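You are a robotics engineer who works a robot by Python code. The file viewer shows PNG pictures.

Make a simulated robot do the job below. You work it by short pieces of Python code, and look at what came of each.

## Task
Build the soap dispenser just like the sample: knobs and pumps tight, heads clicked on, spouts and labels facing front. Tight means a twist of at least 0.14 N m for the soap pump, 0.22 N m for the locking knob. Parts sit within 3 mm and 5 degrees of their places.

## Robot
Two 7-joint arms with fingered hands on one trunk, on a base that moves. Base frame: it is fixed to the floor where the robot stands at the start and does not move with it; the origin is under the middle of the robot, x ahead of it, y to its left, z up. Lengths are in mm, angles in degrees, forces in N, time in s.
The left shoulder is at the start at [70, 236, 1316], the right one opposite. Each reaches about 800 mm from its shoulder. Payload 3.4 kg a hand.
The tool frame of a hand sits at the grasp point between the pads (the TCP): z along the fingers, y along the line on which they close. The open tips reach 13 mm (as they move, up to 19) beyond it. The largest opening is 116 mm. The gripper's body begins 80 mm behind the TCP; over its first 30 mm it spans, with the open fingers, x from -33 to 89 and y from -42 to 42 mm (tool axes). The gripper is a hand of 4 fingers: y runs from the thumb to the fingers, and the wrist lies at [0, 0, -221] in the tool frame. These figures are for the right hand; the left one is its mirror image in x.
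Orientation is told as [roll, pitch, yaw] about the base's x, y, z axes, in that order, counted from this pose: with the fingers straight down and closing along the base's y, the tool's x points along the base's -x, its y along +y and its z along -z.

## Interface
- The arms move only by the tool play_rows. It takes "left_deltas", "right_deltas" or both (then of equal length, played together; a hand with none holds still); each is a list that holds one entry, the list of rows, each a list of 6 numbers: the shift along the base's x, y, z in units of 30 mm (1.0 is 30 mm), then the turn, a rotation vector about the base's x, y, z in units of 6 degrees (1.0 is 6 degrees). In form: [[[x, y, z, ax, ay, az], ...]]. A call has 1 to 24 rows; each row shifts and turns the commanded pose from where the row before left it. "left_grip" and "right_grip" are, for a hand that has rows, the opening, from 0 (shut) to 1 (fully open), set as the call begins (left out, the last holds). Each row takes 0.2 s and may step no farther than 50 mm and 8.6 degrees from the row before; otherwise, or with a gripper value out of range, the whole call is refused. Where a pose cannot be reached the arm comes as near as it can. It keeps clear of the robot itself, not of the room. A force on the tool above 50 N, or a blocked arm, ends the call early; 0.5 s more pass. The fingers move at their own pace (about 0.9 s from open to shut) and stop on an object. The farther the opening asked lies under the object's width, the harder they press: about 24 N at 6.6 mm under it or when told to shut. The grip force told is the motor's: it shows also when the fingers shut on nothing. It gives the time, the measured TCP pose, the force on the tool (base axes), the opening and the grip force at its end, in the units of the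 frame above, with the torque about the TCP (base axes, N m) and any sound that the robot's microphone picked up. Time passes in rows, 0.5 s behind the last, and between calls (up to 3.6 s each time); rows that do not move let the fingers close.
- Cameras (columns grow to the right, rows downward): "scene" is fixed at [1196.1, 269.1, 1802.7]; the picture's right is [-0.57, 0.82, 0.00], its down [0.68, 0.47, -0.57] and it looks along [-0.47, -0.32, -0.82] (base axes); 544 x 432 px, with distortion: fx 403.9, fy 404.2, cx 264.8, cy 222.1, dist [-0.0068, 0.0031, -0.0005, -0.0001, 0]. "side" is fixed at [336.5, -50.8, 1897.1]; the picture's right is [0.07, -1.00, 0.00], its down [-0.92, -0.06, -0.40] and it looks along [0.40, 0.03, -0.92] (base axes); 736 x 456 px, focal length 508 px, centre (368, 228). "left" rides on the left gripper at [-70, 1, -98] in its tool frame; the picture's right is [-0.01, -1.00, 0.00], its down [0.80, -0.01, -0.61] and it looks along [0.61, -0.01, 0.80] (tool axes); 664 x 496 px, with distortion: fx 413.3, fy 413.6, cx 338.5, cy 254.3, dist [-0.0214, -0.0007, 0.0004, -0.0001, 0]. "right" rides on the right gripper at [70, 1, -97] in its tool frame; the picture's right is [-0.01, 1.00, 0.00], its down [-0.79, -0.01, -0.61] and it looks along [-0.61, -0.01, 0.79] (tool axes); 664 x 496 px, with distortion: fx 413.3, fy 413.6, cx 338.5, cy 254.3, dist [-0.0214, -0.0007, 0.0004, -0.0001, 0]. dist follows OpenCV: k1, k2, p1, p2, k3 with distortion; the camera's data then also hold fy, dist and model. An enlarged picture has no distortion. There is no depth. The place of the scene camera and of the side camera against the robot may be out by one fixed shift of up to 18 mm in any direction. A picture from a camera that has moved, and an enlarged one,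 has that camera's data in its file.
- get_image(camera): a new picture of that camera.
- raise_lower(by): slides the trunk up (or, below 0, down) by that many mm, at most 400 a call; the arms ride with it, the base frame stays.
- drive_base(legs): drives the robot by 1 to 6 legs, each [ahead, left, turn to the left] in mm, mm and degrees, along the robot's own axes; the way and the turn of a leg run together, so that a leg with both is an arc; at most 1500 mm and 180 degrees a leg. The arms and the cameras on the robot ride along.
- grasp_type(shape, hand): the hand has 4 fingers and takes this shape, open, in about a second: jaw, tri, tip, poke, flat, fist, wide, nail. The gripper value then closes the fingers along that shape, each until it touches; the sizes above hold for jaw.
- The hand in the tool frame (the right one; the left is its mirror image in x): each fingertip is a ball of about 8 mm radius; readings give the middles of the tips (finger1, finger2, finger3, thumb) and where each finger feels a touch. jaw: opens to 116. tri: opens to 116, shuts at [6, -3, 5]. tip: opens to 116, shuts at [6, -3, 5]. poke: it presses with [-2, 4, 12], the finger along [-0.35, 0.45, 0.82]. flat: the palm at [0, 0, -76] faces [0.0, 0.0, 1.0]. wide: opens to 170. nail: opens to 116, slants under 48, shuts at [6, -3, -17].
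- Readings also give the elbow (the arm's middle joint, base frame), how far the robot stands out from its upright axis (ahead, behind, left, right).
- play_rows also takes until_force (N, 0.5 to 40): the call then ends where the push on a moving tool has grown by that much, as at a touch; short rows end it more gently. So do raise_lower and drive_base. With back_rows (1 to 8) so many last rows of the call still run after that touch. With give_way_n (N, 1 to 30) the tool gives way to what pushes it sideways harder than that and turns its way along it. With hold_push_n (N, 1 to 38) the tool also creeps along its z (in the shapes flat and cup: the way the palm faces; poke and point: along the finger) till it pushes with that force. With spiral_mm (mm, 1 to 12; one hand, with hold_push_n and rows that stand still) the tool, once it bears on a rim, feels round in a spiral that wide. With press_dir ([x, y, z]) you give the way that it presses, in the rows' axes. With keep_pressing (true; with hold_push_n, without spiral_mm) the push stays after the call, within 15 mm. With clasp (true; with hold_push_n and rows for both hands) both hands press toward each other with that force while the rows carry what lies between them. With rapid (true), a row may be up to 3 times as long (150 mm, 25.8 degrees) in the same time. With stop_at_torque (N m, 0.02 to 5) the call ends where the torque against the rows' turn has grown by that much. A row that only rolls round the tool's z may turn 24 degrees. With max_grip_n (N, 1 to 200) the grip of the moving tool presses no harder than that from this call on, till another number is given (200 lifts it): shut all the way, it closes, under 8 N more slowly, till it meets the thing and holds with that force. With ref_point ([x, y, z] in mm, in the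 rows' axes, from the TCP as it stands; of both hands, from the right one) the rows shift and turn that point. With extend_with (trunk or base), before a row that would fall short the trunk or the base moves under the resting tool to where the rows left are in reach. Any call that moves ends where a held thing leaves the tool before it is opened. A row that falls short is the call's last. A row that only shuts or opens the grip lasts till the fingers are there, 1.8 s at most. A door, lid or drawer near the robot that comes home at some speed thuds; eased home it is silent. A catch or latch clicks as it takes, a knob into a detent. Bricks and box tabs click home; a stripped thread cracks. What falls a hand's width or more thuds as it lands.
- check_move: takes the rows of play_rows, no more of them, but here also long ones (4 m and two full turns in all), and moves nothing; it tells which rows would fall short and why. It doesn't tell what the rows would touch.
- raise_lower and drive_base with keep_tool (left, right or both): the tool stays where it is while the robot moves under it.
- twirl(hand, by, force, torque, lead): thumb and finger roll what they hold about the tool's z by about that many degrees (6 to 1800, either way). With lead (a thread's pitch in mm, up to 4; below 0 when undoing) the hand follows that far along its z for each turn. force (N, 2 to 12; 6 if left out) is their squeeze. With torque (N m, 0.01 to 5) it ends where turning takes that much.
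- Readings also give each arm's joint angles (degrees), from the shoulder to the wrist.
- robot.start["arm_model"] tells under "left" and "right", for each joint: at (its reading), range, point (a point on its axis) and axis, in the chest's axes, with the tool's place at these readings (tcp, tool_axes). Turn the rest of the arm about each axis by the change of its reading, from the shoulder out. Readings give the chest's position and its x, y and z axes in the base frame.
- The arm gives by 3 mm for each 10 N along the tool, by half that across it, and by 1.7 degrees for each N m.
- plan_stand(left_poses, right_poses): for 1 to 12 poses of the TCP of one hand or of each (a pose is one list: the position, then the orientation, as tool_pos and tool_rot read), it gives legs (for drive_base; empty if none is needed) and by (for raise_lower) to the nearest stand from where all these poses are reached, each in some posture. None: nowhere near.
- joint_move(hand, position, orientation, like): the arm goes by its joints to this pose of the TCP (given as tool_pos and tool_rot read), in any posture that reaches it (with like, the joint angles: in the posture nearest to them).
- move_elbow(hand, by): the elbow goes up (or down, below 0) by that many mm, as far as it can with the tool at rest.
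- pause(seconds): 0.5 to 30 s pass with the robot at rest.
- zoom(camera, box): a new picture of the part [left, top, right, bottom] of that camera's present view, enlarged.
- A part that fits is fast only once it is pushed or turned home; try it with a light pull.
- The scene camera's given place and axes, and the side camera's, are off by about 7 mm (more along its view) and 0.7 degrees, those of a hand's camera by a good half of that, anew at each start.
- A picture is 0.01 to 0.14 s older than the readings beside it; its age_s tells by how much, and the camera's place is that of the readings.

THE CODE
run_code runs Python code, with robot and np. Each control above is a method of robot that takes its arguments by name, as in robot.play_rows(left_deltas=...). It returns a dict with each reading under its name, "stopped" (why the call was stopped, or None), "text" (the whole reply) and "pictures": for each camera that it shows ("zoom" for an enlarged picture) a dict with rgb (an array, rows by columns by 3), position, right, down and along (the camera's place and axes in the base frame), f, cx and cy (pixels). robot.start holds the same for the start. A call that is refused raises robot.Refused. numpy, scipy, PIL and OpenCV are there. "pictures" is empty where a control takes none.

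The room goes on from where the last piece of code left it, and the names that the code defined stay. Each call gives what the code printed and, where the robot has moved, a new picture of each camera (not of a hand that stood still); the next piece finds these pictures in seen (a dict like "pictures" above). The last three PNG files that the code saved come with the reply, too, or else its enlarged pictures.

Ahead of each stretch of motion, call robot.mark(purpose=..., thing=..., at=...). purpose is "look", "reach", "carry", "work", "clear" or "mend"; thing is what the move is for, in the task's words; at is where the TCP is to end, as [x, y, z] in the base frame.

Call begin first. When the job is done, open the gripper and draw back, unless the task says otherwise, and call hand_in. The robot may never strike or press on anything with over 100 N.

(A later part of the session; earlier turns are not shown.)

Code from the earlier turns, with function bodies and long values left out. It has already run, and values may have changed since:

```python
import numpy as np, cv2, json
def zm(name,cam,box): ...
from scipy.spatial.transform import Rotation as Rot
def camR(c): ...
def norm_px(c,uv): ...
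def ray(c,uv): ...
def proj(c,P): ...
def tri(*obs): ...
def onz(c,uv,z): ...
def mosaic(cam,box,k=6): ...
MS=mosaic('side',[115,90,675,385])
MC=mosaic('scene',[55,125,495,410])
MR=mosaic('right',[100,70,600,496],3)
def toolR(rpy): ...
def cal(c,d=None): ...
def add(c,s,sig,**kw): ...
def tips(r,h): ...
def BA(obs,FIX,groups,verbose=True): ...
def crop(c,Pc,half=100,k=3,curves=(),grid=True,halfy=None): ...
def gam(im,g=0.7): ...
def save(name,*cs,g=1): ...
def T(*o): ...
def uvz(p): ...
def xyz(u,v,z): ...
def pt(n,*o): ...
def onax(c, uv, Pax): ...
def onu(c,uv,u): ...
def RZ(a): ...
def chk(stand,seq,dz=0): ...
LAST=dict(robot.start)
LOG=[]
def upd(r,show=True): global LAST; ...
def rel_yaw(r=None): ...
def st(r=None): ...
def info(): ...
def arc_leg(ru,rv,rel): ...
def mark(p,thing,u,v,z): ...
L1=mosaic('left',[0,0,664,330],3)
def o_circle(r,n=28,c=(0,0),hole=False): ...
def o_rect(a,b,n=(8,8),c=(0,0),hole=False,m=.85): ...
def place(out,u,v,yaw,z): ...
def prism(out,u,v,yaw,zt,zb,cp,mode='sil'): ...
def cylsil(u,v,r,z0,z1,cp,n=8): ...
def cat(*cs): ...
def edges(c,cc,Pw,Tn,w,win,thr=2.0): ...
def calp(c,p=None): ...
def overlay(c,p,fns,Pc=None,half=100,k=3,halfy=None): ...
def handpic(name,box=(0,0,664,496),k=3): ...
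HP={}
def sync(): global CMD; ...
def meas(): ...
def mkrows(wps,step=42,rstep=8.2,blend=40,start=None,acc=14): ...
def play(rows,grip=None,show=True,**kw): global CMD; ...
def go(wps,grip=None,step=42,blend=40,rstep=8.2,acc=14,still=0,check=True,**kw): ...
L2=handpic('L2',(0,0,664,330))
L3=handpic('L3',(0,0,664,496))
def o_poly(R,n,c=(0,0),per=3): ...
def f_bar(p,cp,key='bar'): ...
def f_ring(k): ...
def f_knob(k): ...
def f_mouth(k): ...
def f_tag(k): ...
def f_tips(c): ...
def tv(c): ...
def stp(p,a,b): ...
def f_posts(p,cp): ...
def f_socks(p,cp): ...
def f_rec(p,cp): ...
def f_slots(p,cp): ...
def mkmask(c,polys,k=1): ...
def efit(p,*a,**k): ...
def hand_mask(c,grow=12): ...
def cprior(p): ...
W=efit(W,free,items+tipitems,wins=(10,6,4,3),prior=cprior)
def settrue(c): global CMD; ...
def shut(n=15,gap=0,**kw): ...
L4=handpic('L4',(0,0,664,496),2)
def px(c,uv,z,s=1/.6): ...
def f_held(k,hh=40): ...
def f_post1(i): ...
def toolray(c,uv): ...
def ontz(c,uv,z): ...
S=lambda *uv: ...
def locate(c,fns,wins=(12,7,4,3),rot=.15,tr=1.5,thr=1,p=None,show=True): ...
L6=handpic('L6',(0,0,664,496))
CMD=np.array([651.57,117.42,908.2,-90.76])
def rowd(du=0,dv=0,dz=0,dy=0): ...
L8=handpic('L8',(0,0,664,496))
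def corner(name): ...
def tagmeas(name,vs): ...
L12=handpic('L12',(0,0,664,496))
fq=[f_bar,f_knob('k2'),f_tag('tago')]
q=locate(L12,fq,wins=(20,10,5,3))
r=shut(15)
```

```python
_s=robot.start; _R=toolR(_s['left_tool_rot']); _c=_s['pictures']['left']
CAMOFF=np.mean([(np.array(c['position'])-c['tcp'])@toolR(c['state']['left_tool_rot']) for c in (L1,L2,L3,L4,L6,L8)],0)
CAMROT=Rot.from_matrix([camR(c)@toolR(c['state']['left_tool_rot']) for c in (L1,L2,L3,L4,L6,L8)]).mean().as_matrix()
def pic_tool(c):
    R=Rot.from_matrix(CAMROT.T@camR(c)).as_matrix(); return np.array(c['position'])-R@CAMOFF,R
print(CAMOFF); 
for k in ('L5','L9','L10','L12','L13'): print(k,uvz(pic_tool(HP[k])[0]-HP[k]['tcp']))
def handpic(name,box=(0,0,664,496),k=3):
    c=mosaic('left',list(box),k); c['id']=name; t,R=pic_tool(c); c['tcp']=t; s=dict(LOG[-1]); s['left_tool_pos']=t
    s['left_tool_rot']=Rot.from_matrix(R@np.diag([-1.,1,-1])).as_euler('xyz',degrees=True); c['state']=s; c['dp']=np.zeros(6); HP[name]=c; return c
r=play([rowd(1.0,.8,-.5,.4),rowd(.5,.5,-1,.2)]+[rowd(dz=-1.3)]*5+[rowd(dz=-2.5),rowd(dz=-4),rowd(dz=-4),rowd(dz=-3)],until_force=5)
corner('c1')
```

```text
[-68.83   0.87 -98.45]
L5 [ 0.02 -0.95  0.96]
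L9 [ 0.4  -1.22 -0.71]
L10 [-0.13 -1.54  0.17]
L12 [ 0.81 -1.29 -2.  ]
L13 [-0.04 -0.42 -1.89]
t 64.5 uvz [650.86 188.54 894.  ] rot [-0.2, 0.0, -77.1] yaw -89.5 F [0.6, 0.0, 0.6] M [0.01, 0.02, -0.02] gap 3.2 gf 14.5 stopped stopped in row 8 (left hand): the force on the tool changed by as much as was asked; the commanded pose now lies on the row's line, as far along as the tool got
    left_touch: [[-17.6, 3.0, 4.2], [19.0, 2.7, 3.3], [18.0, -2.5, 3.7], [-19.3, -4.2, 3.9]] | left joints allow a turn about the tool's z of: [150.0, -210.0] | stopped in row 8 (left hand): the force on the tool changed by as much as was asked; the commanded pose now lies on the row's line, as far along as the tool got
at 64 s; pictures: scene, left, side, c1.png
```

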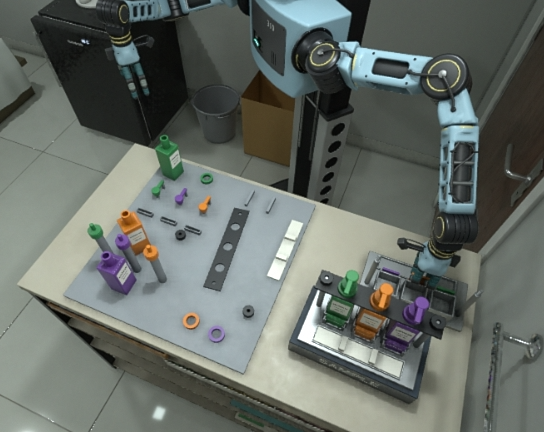

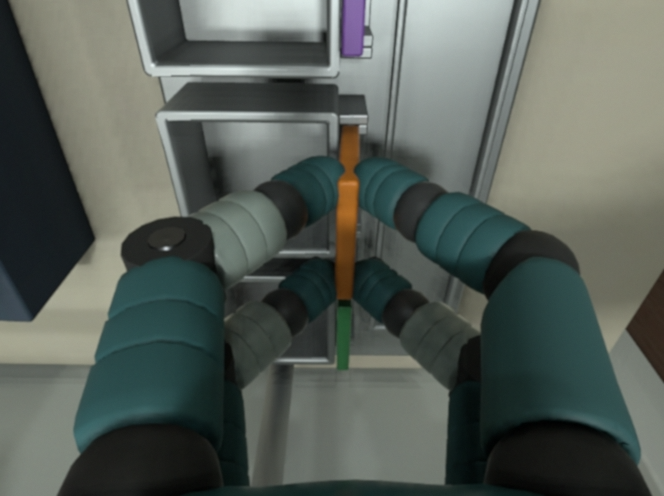

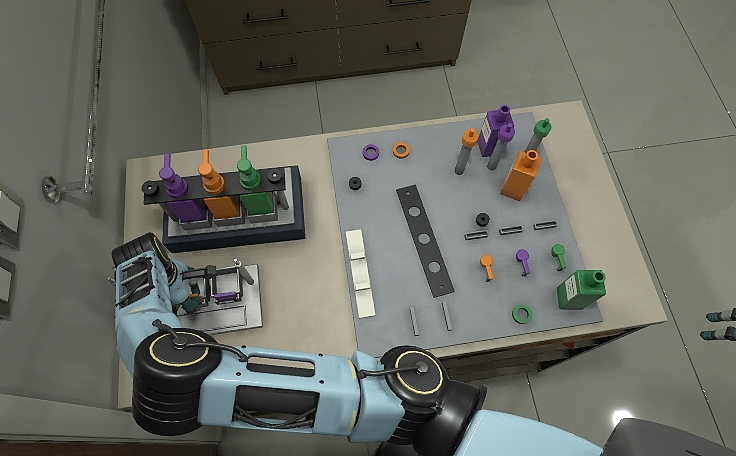

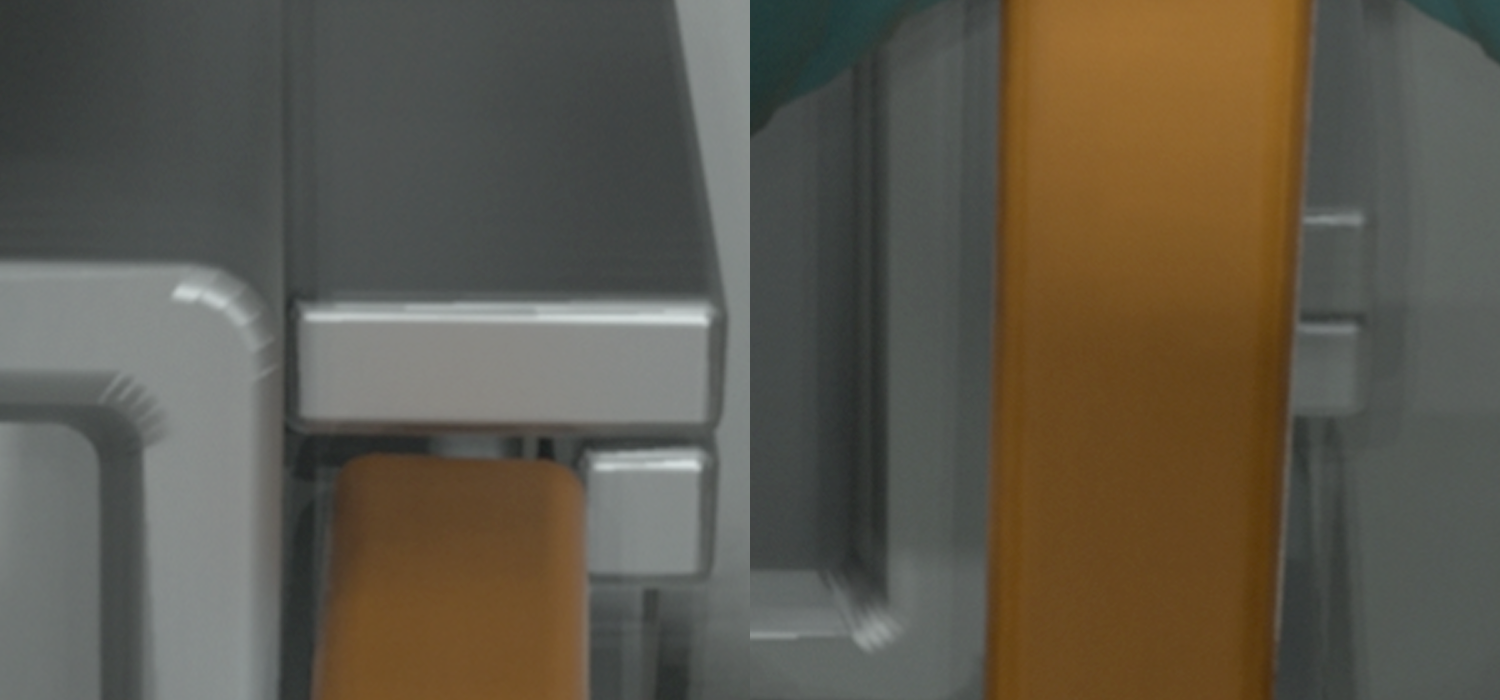

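```python
r=play([rowd(0.35,0.05,0,.35)]*3+[rowd()]*7,hold_push_n=3)
corner('c2')
```

```text
t 66.6 uvz [651.25 188.46 893.6 ] rot [-0.3, 0.2, -76.1] yaw -88.5 F [-1.4, 0.6, 3.9] M [-0.03, 0.05, -0.02] gap 3.4 gf 15.2 stopped None
    left_mean force: [-0.7, 1.39, 3.06] | left_touch: [[-18.4, 1.7, 3.5], [18.9, 3.4, 3.0], [18.1, -3.2, 3.9], [-18.6, -3.7, 3.8]] | left joints allow a turn about the tool's z of: [160.0, -210.0]
at 67 s; pictures: scene, side, c2.png
```

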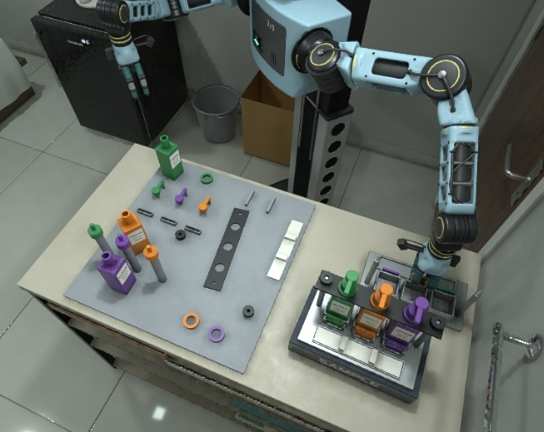

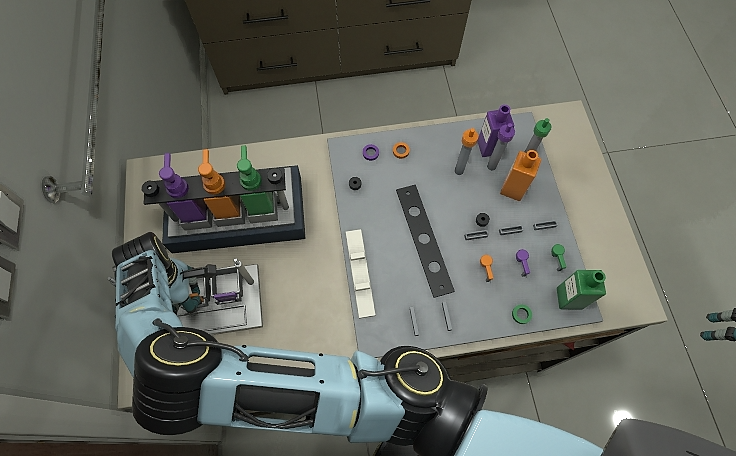

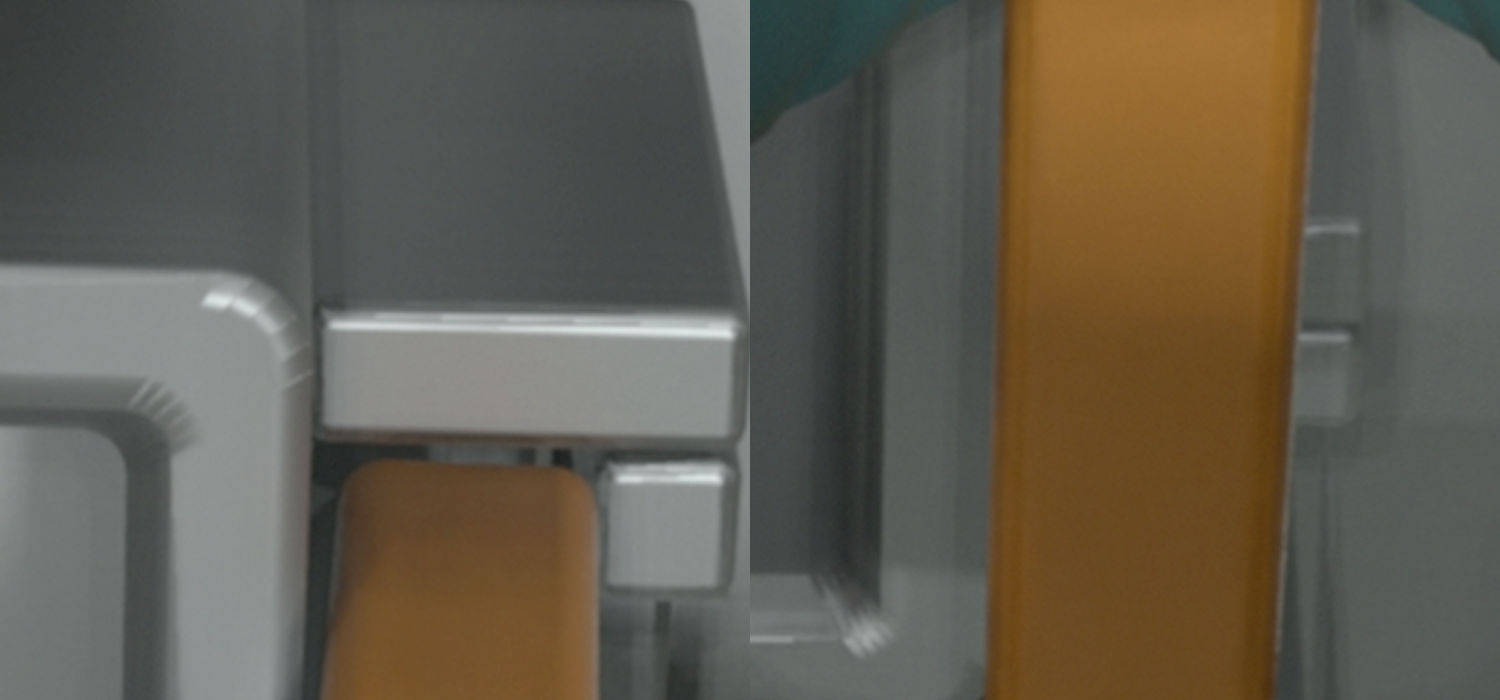

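```python
CAMOFF=np.array([-70,1,-98.])
c=handpic('L14',(230,40,460,380),4); hand_mask(c,6); cn=dict(c); cn.pop('mask')
q=locate(c,[f_socks,f_rec,f_slots],wins=(10,6,4)); cn['dp']=c['dp']
save('a1',overlay(cn,q,[f_slots,f_socks],Pc=(460,680),half=260,k=1,halfy=460),g=.8)
e=mosaic('scene',[405,255,455,305],6); save('a2',crop(e,(140,150),110,3.5),g=.7)
```

```text
fit [(4, 0.07), (6, 0.21), (20, 0.38)]
dp [ 0.22  0.05 -0.5 ] [ 0.05  0.05 -0.08] sd [0.11 0.08 0.26 0.11 0.12 0.05]
true TCP [652.39 189.71 893.62 -88.54]
at 67 s; pictures: a1.png, a2.png
```

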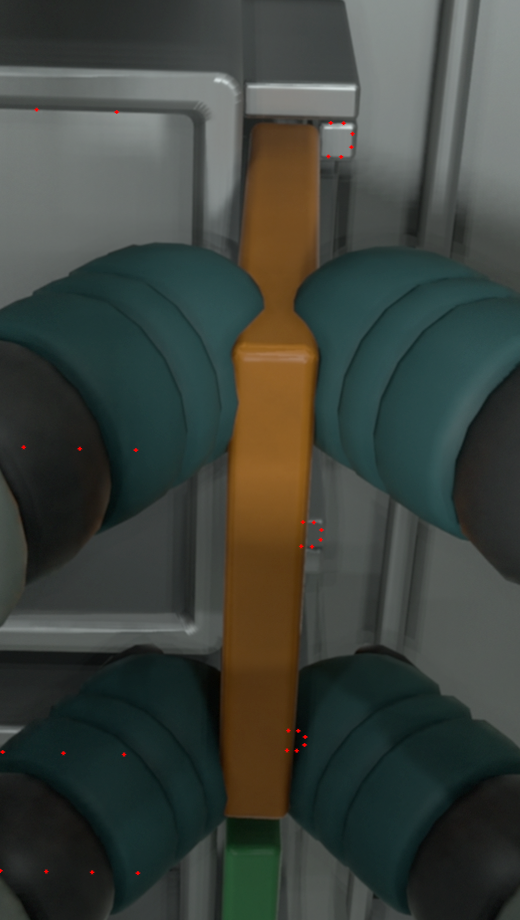

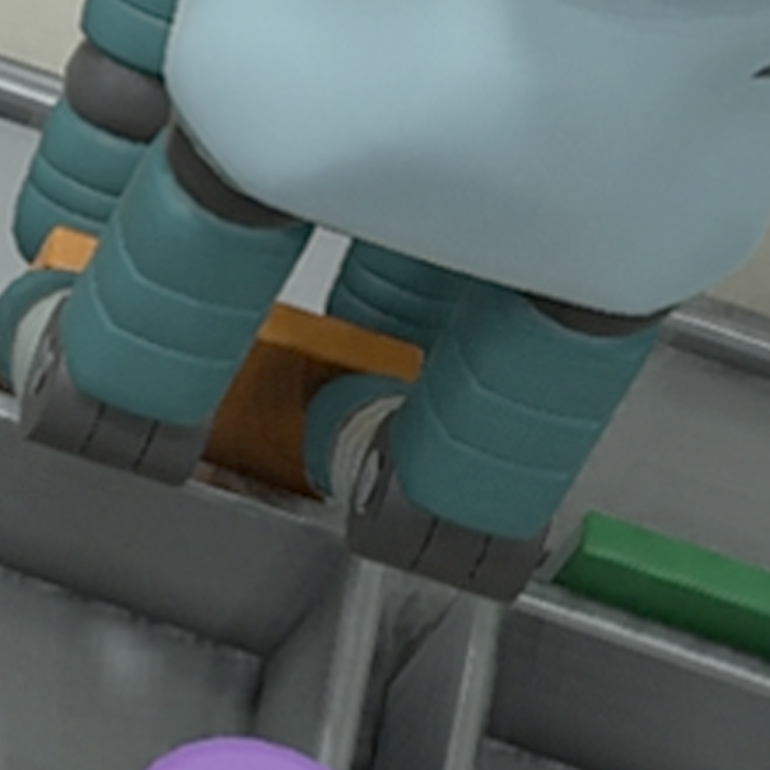

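```python
o=crop(cn,(460,680),260,1,halfy=460); oc=calp(o)
for z in (897.5,898.5):
    print(z,[uvz(onz(oc,uv,z))[:2] for uv in ((233,362),(319,362),(222,800),(291,800),(275,345),(256,817))])
print([uvz(onz(oc,uv,856.3))[:2] for uv in ((251,131),(319,131),(285,124),(245,125),(320,140),(323,535))])
```

```text
897.5 [array([653.79, 167.62]), array([647.99, 167.45]), array([653.41, 208.23]), array([647.71, 208.07]), array([651.02, 166.26]), array([650.52, 210.1 ])]
898.5 [array([653.82, 167.08]), array([648.07, 166.91]), array([653.43, 207.28]), array([647.79, 207.12]), array([651.07, 165.73]), array([650.58, 209.13])]
[array([652.01, 167.37]), array([646.09, 167.19]), array([649.09, 166.66]), array([652.55, 166.85]), array([645.96, 167.99]), array([642.96, 209.69])]
at 67 s; pictures: none, as the robot has not moved
```

```python
def rowt(du=0,dv=0,dz=0,dy=0,tv_=0,tu=0): return [float(x) for x in list(xyz(du,dv,dz)/30)+list(xyz(tu,tv_,dy)/6)]
r=play([rowt(0,0,1.8,-.3,-.8),rowt(0.4,0,.2,-.3,-.8)],ref_point=[0,0,-38])
corner('c1')
```

```text
t 67.4 uvz [650.89 188.23 894.2 ] rot [1.5, 0.2, -76.6] yaw -89.0 F [-0.8, 0.7, -0.3] M [-0.02, -0.02, -0.03] gap 3.4 gf 14.5 stopped None
    left_touch: [[-17.5, 2.9, 4.1], [19.0, 2.9, 2.3], [18.0, -2.7, 3.5], [-19.2, -4.1, 4.0]] | left joints allow a turn about the tool's z of: [150.0, -210.0]
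at 67 s; pictures: scene, side, c1.png
```

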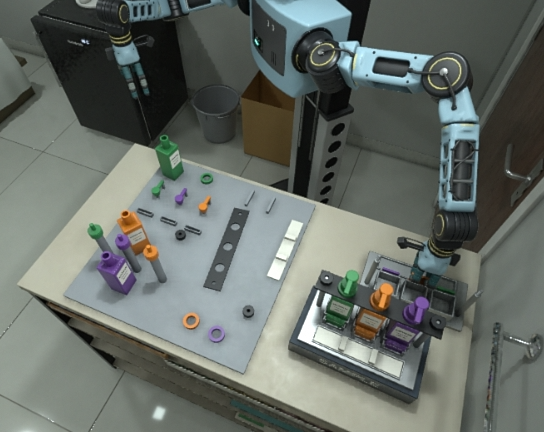

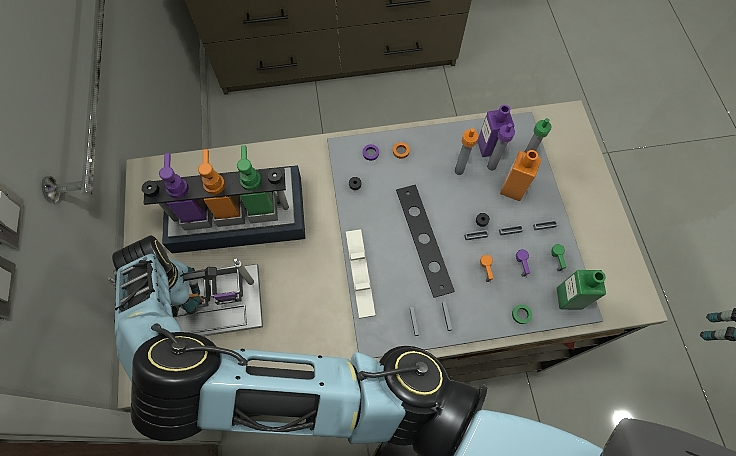

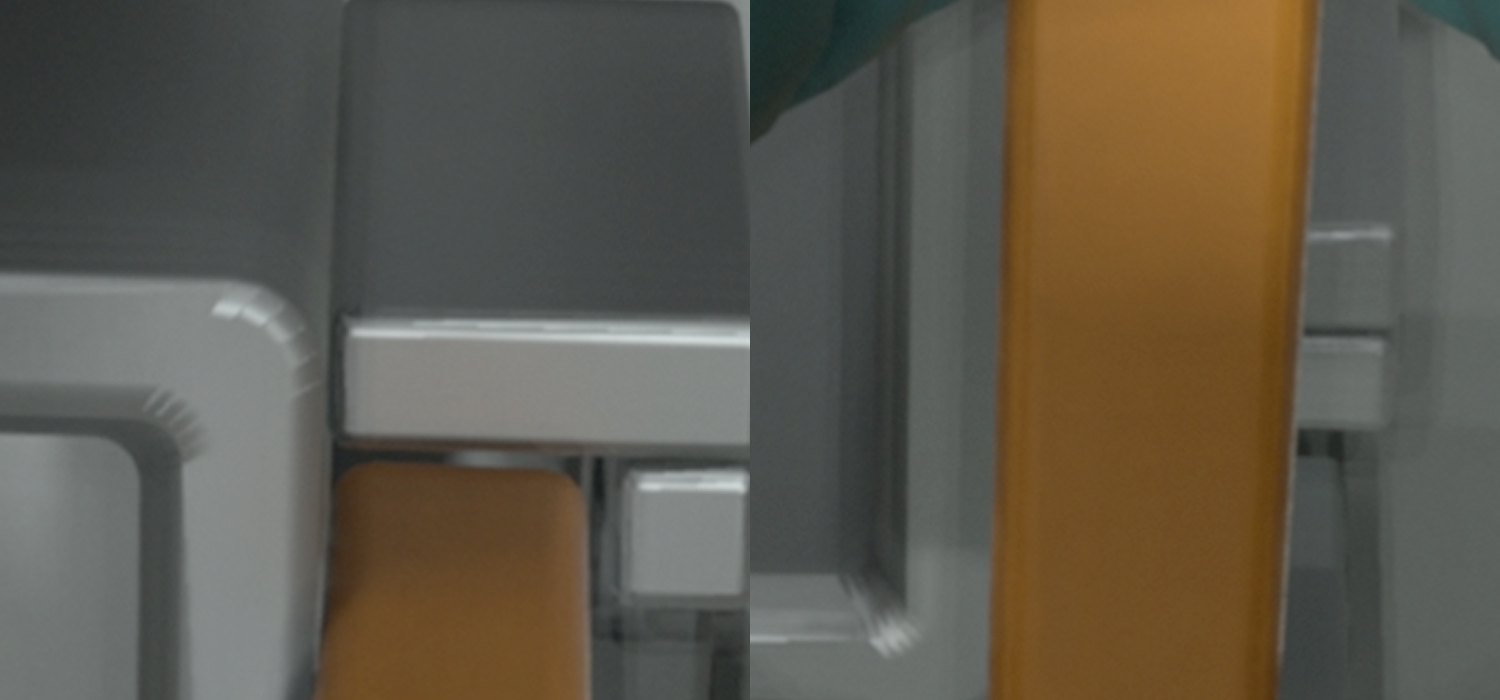

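```python
r=play([rowd(dz=-1.3)]*3+[rowd(dz=-2.5),rowd(dz=-4),rowd(dz=-4),rowd(dz=-3.5)],until_force=5)
if r['left_tool_pos'][2]<880:
    mark('clear','shower gel tag',651,189,905); r=play([[0.]*6],grip=24); sync()
    c=handpic('L15',(150,0,500,330)); hand_mask(c); cn=dict(c); cn.pop('mask')
    q=locate(c,[f_socks,f_rec,f_slots]); cn['dp']=c['dp']
    p=dict(W); p['t1']=np.array([649.7,188.8,0,874.5]); p=efit(p,['t1'],[(cn,f_tag('t1'))],wins=(20,10,6,3)); print(p['t1'])
    save('a1',overlay(cn,p,[f_tag('t1'),f_slots],Pc=(580,650),half=250,k=.8,halfy=330))
```

```text
t 68.7 uvz [651.5 188.2 894.8] rot [1.5, -0.1, -76.5] yaw -88.9 F [-0.9, 0.2, 0.4] M [0.02, 0.04, 0.01] gap 3.4 gf 15.4 stopped stopped in row 4 (left hand): the force on the tool changed by as much as was asked; the commanded pose now lies on the row's line, as far along as the tool got
    left_touch: [[-18.0, 2.3, 4.1], [18.6, 3.2, 2.6], [18.2, -2.2, 4.0], [-19.1, -3.9, 4.3]] | left joints allow a turn about the tool's z of: [150.0, -210.0] | stopped in row 4 (left hand): the force on the tool changed by as much as was asked; the commanded pose now lies on the row's line, as far along as the tool got
at 69 s; pictures: scene, side
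```

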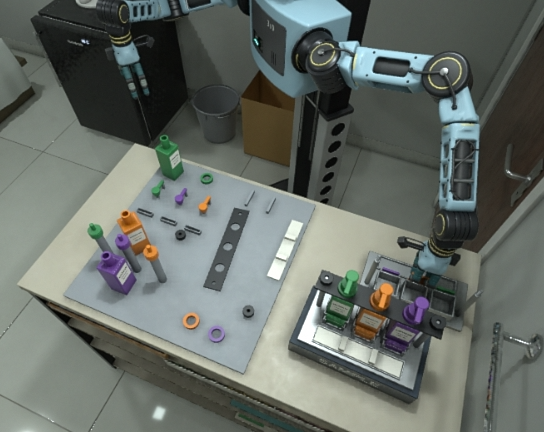

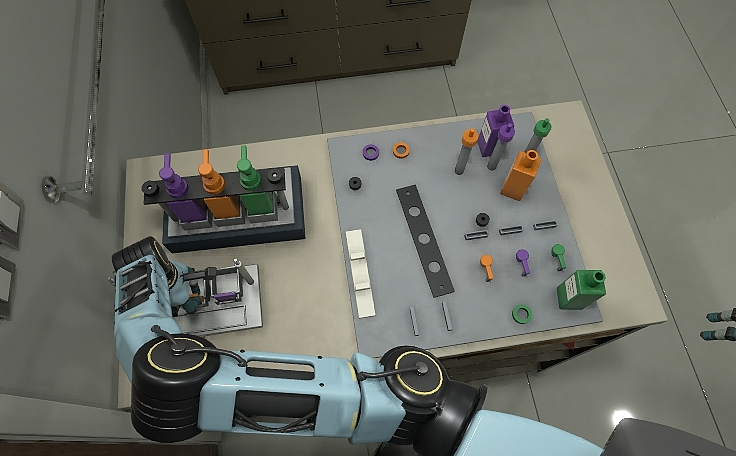

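```python
corner('c2')
c=handpic('L14',(230,40,460,380),4); hand_mask(c,6); cn=dict(c); cn.pop('mask')
q=locate(c,[f_socks,f_rec,f_slots],wins=(10,6,4)); cn['dp']=c['dp']
o=overlay(cn,q,[f_slots,f_socks],Pc=(460,680),half=260,k=1,halfy=460); save('a1',o,g=.8)
```

```text
fit [(5, 0.84), (5, 0.24), (21, 0.29)]
dp [0.46 0.16 1.25] [ 0.06 -0.04 -0.02] sd [0.11 0.09 0.22 0.1  0.13 0.07]
true TCP [649.   191.88 897.53 -88.98]
at 69 s; pictures: c2.png, a1.png
```

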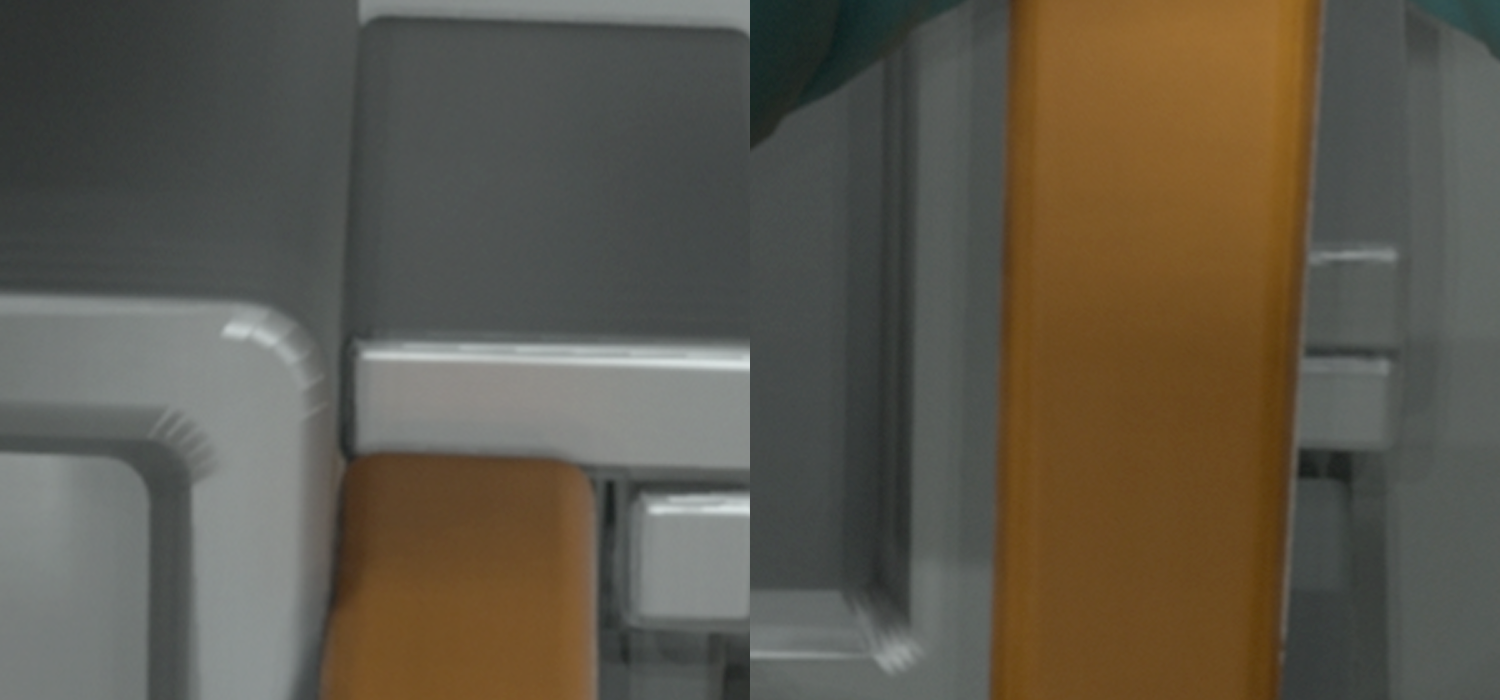

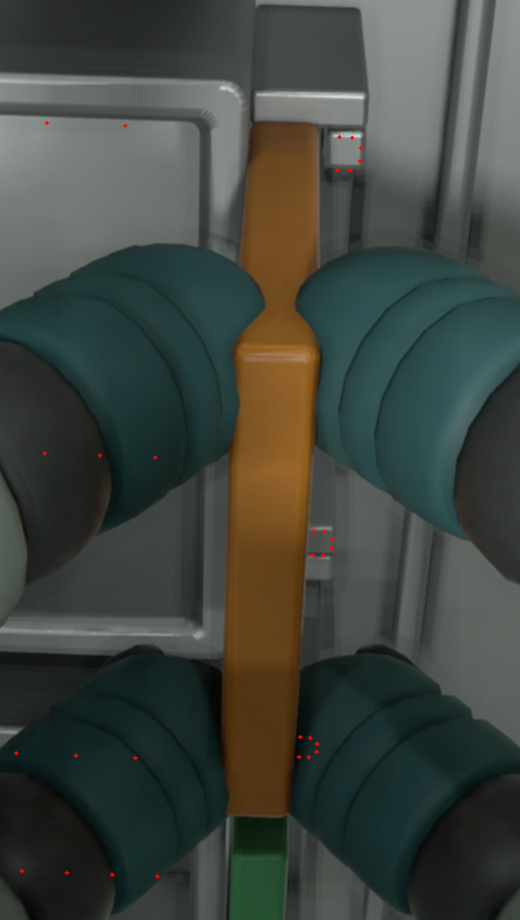

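```python
def pic_tool(c):
    R=Rot.from_matrix(camR(c).T@CAMROT).as_matrix(); return np.array(c['position'])-R@CAMOFF,R
r=play([rowd(0.0,0.35)]*3+[rowd()]*7,hold_push_n=3)
corner('c1')
```

```text
t 71.1 uvz [650.64 190.33 895.4 ] rot [1.6, -0.1, -76.5] yaw -88.9 F [-0.9, -0.9, 2.6] M [-0.06, -0.01, -0.03] gap 3.4 gf 15.2 stopped None
    left_mean force: [-0.31, -0.38, 2.98] | left_touch: [[-18.1, 2.4, 3.1], [18.9, 2.6, 4.1], [18.5, -3.5, 4.9], [-18.5, -3.8, 3.8]] | left joints allow a turn about the tool's z of: [150.0, -210.0]
at 71 s; pictures: scene, side, c1.png
```

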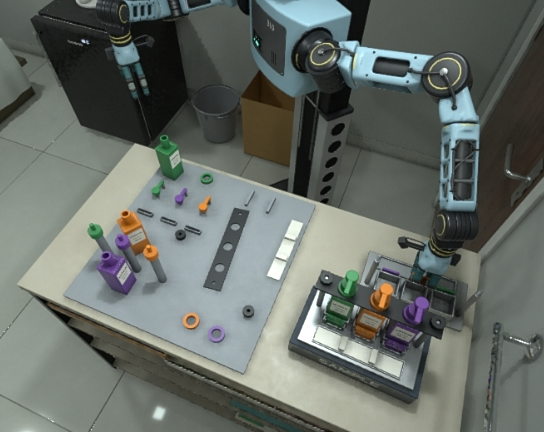

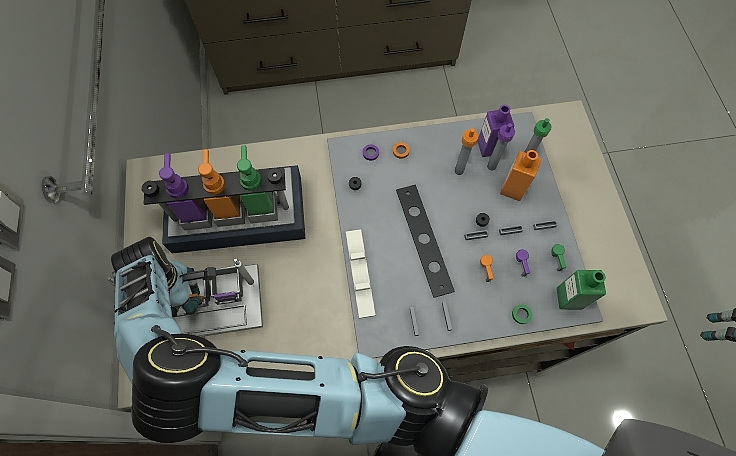

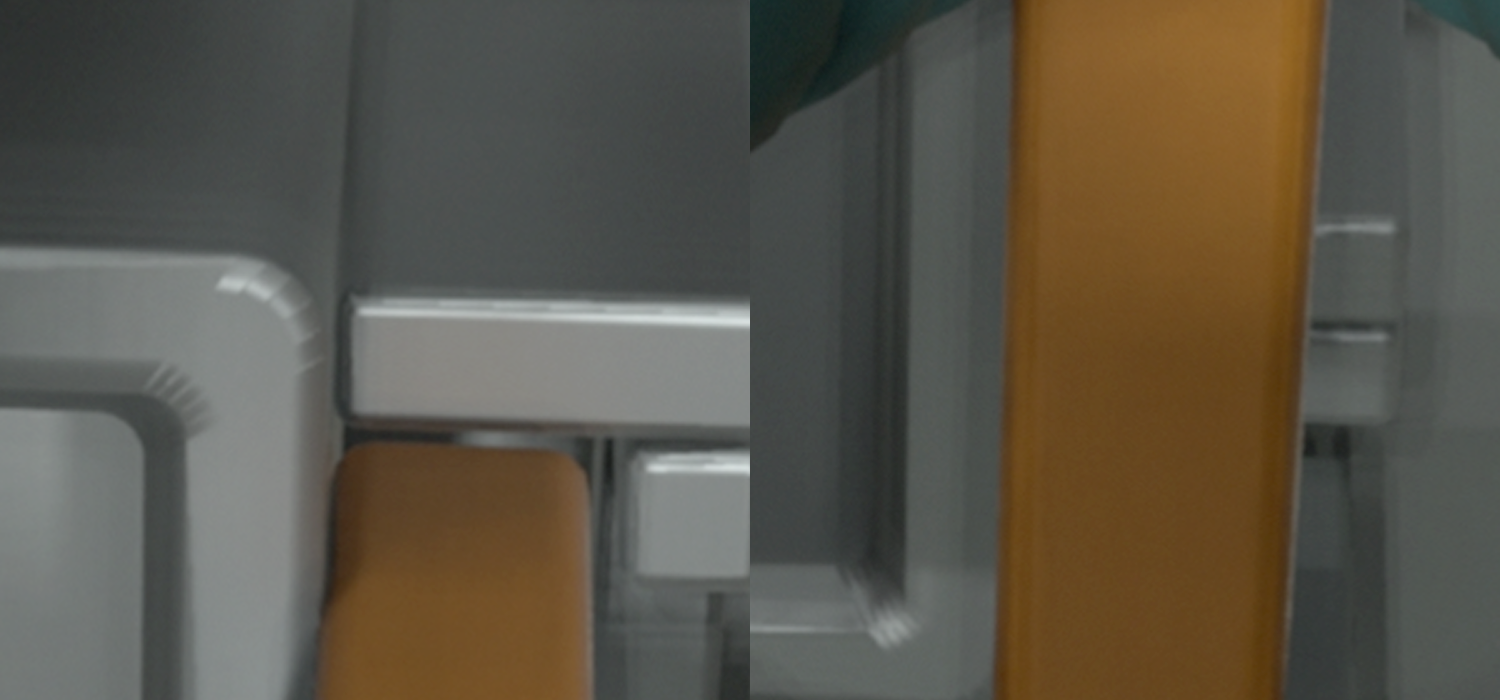

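```python
r=play([rowd()]*3,hold_push_n=4,spiral_mm=1.2)
corner('c2')
```

```text
t 80.9 uvz [650.83 189.37 876.1 ] rot [1.0, 3.2, -76.2] yaw -88.6 F [-0.6, 0.0, 2.4] M [-0.05, -0.01, 0.03] gap 3.8 gf 14.8 stopped stopped in row 3 (left hand): it sank and bears again, or is held from two sides; the commanded pose is now the measured one
    left_mean force: [-0.53, -0.21, 1.76] | left_touch: [[-19.7, 3.0, 5.5], [18.3, 2.7, 3.6], [18.4, -3.7, 4.5], [-19.5, -3.7, 4.1]] | left joints allow a turn about the tool's z of: [160.0, -210.0] | the left tool went since the first touch: [0.5, -1.0, -18.5] | stopped in row 3 (left hand): it sank and bears again, or is held from two sides; the commanded pose is now the measured one
at 81 s; pictures: scene, left, side, c2.png
```

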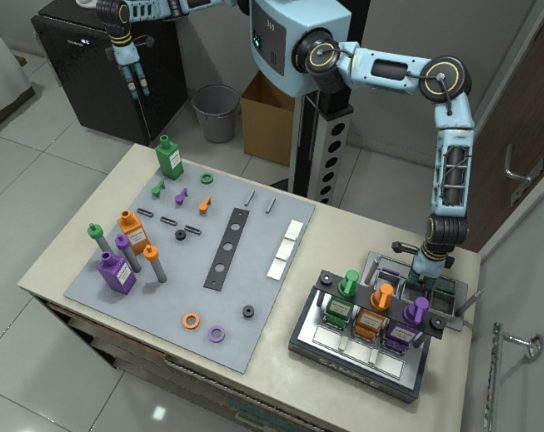

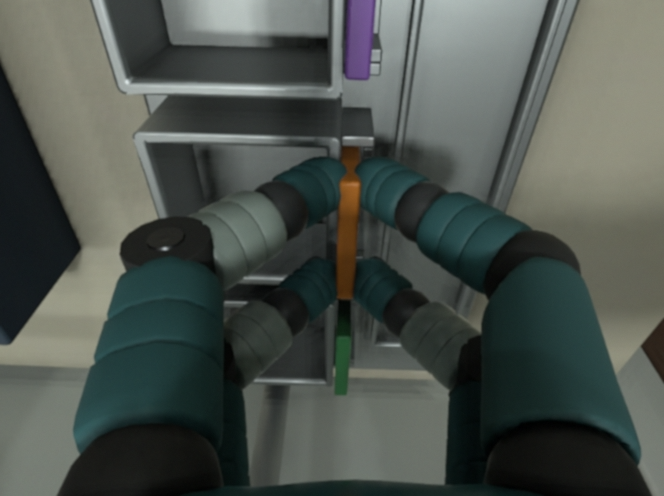

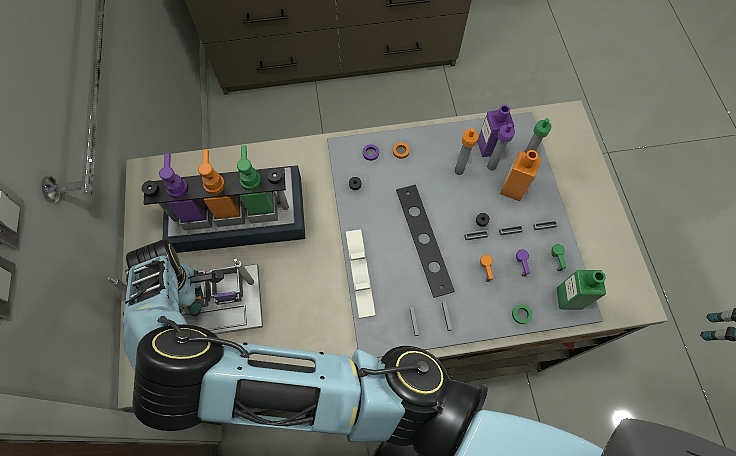

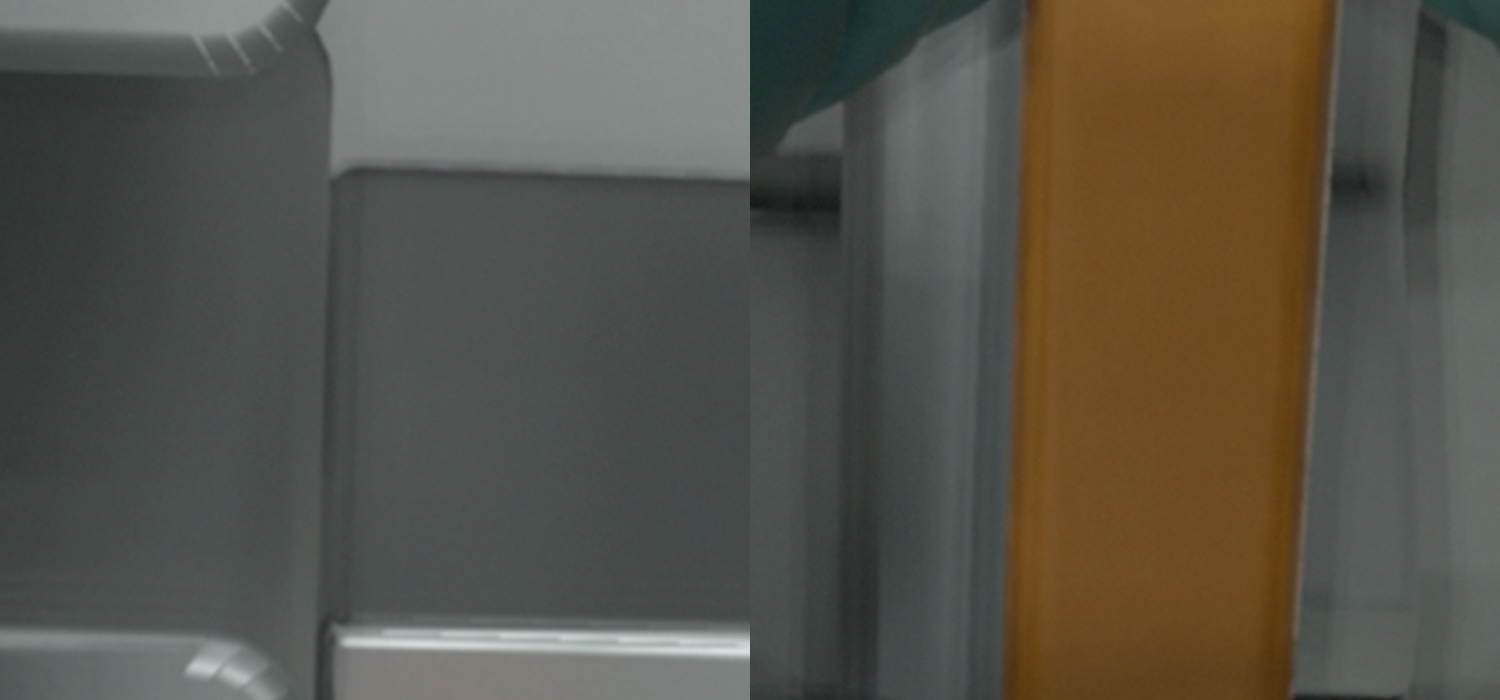

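```python
mark('clear','shower gel tag',651,189,905); r=play([[0.]*6],grip=24); sync()
c=handpic('L15',(150,0,500,330)); hand_mask(c); cn=dict(c); cn.pop('mask')
q=locate(c,[f_socks,f_rec,f_slots]); cn['dp']=c['dp']
p=dict(W); p['t1']=np.array([649.7,188.8,0,874.5]); p=efit(p,['t1'],[(cn,f_tag('t1'))],wins=(20,10,6,3)); print(p['t1'])
o1=overlay(cn,p,[f_tag('t1'),f_slots],Pc=(580,650),half=250,k=.8,halfy=330)
cs=cal(MS); cs4=[uvz(onz(cs,np.array(uv)*2+.5,833.4)) for uv in ((692.5,425),(738,418),(781,676),(733,683))]; print(cs4)
ctr=np.mean(cs4,0); d=(cs4[0]+cs4[1]-cs4[2]-cs4[3])/2
W['tray']=np.array([ctr[0],ctr[1],np.degrees(np.arctan2(d[1],d[0])),833.4]); W['trayd']=np.array([100,18,4.,35,5,15,14.])
def f_tray(p,cp,key='tray'):
    u,v,yaw,z=p[key]; hl,hw,t,rp,ra,rb,rh=p['trayd']
    return cat(prism(o_rect(hl,hw,(18,5),m=.9),u,v,yaw,z,z-t,cp,'top'),*[prism(o_rect(ra,rb,(3,6),(s*rp,0),m=.65),u,v,yaw,z+rh,z,cp,'top') for s in (-1,1)])
W=efit(W,['tray','trayd'],[(c,f_tray) for c in (MS,MC,MR,L1,L3)],wins=(10,6,4,3),prior=lambda p:[p['trayd'][2]-4],thr=1); print(W['tray'],W['trayd'])
save('a1',o1,overlay(MS,W,[f_tray],half=110,k=1,halfy=290),overlay(MC,W,[f_tray],half=130,k=1.3,halfy=200),overlay(L3,W,[f_tray],Pc=(1150,1360),half=230,k=1.2,halfy=100))
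```

```text
t 82.0 uvz [651.39 189.55 875.7 ] rot [1.0, 3.4, -76.3] yaw -88.7 F [0.9, -0.1, 0.0] M [0.01, 0.0, -0.05] gap 25.7 gf 0.1 stopped None
    left_mean force: [-0.4, 0.13, 0.91] | left joints allow a turn about the tool's z of: [160.0, -210.0]
fit [(21, 0.7), (6, 0.28), (20, 0.54)]
dp [-0.38  1.15 -1.53] [-0.06 -0.1   0.1 ] sd [0.08 0.07 0.16 0.09 0.11 0.06]
true TCP [651.76 190.45 875.46 -88.77]
fit [(22, 0.36)]
[650.17 184.97   0.48 880.62]
[array([ 767.62, -148.54,  833.4 ]), array([ 768.02, -183.16,  833.4 ]), array([ 568.73, -183.69,  833.4 ]), array([ 569.  , -149.68,  833.4 ])]
fit [(58, 0.22), (58, 0.42), (43, 0.36), (44, 0.4), (61, 0.7)]
[ 668.33 -165.68    0.3   833.72] [99.75 17.9   4.   34.98  6.32 15.53 12.37]
at 82 s; pictures: scene, left, side, a1.png
```

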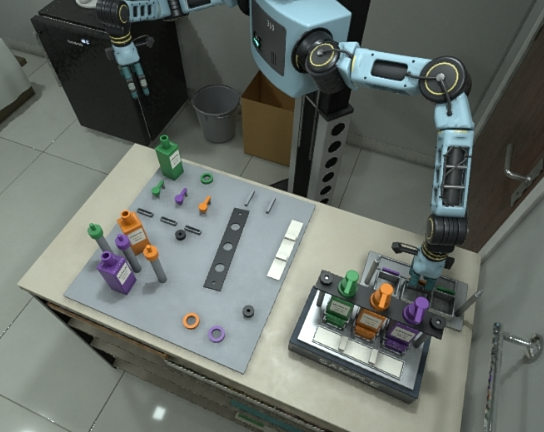

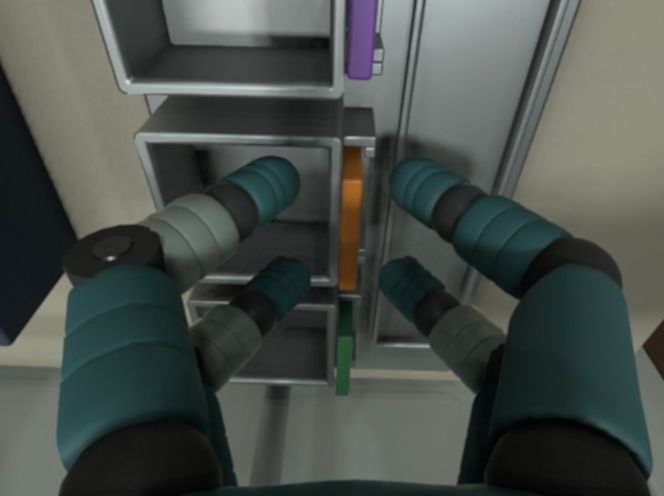

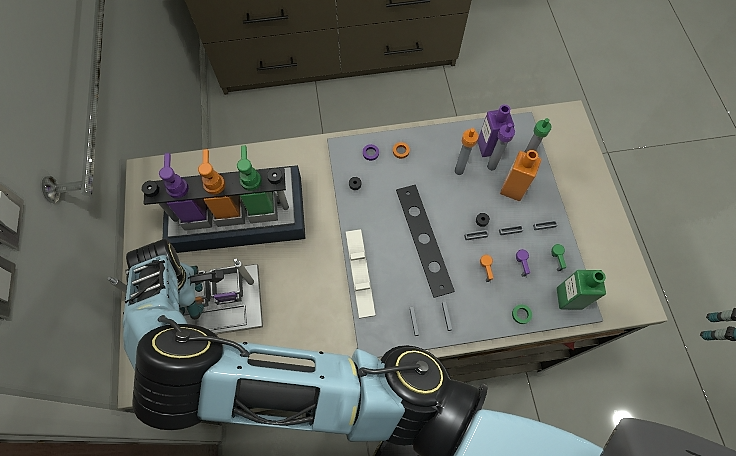

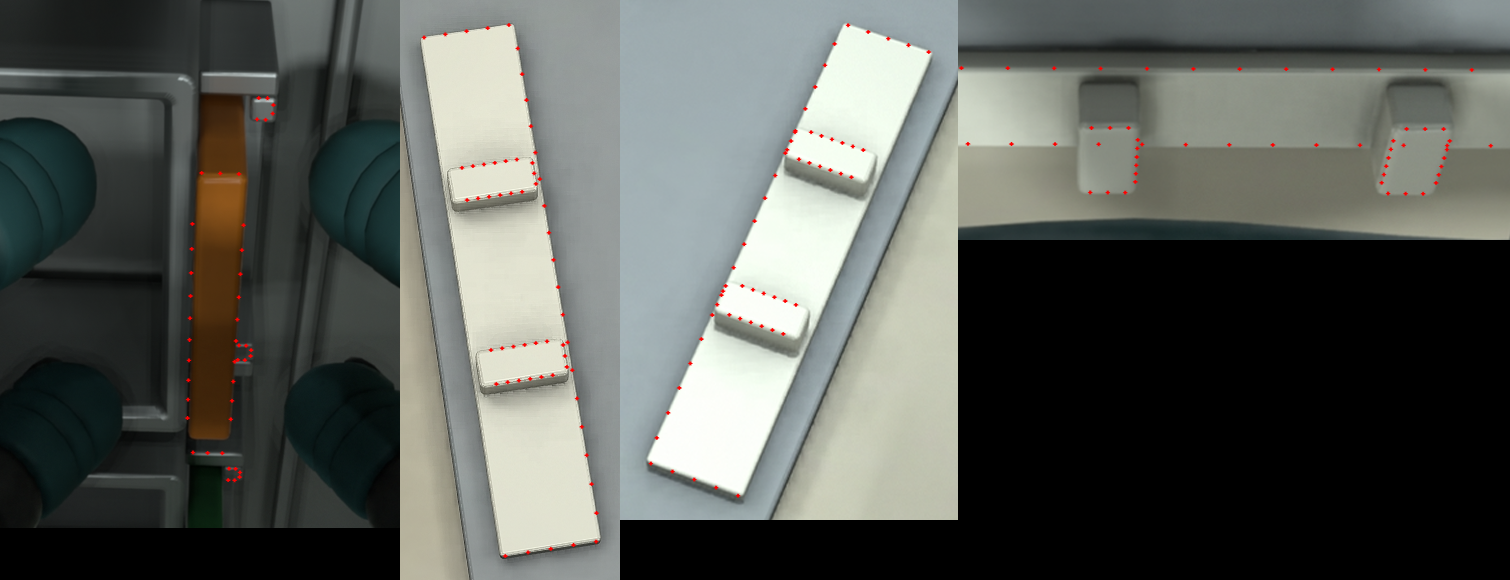

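```python
def tiltvec(r=None):
    R=toolR((r or LAST)['left_tool_rot']); z=R[:,2]; return np.degrees(np.cross(z,[0,0,-1.]))
def go(wps,grip=None,step=42,blend=40,rstep=8.2,acc=14,still=0,check=True,level=True,**kw):
    rows,Q=mkrows(wps,step,rstep,blend,acc=acc)
    if 24<len(rows)+still<=28: rows,Q=mkrows(wps,48.5,8.4,blend,acc=max(acc,20))
    tv_=tiltvec()
    if level and np.linalg.norm(tv_)>0.45:
        i0=min(2,len(rows)-1); n=len(rows)-i0
        for q in rows[i0:]:
            q[3]+=float(tv_[0]/6/n); q[4]+=float(tv_[1]/6/n)
    rows+=[[0.]*6]*still
    chunks=[rows] if len(rows)<=24 else [rows[:len(rows)//2],rows[len(rows)//2:]]
    if check:
        t=robot.check_move(left_deltas=[rows if len(rows)<=24 else [[float(a) for a in np.sum(rows[i:i+2],axis=0)] for i in range(0,len(rows),2)]])['text']
        if not t.startswith('every row is in reach'): raise RuntimeError(t)
    for i,ch in enumerate(chunks):
        r=play(ch,grip if i==0 else None,**kw)
        if r['stopped']: break
    print('    rows',len(rows),'meas-cmd',meas()-CMD); return r
mark('reach','tray',668.3,-165.7,847)
go([(651,189.5,912,-88.8),(598,170,930,-89),(595,10,935,-89.5),(668.3,-165.7,900,-89.7)],blend=[15,35,60],still=1)
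r=upd(robot.grasp_type(shape='tri',hand='left')); info()
```

```text
t 85.1 uvz [ 667.41 -168.41  900.6 ] rot [0.2, 0.2, -77.1] yaw -89.5 F [0.7, 0.8, -0.7] M [0.0, 0.03, 0.01] gap 25.7 gf 0.1 stopped None
    left joints allow a turn about the tool's z of: [230.0, -110.0]
    rows 14 meas-cmd [-0.89 -2.71  0.6   0.22]
t 86.0 uvz [ 667.49 -168.52  900.7 ] rot [0.3, 0.1, -77.2] yaw -89.6 F [-0.5, 0.0, -0.1] M [-0.02, 0.01, 0.0] gap 115.3 gf 0.1 stopped None
joints [26.8, 114.1, -59.1, 127.4, 90.1, -53.5, 61.0] elbow [ 518.95   34.44 1302.4 ] base [ 170.01 -320.19] -40.2 chest z 1216.1
tips [[-19.9, 64.1, 5.6], [18.8, 64.4, 4.8], [18.9, -64.2, 6.1], [-18.2, -65.1, 5.5]]
at 86 s; pictures: scene, left, side
```

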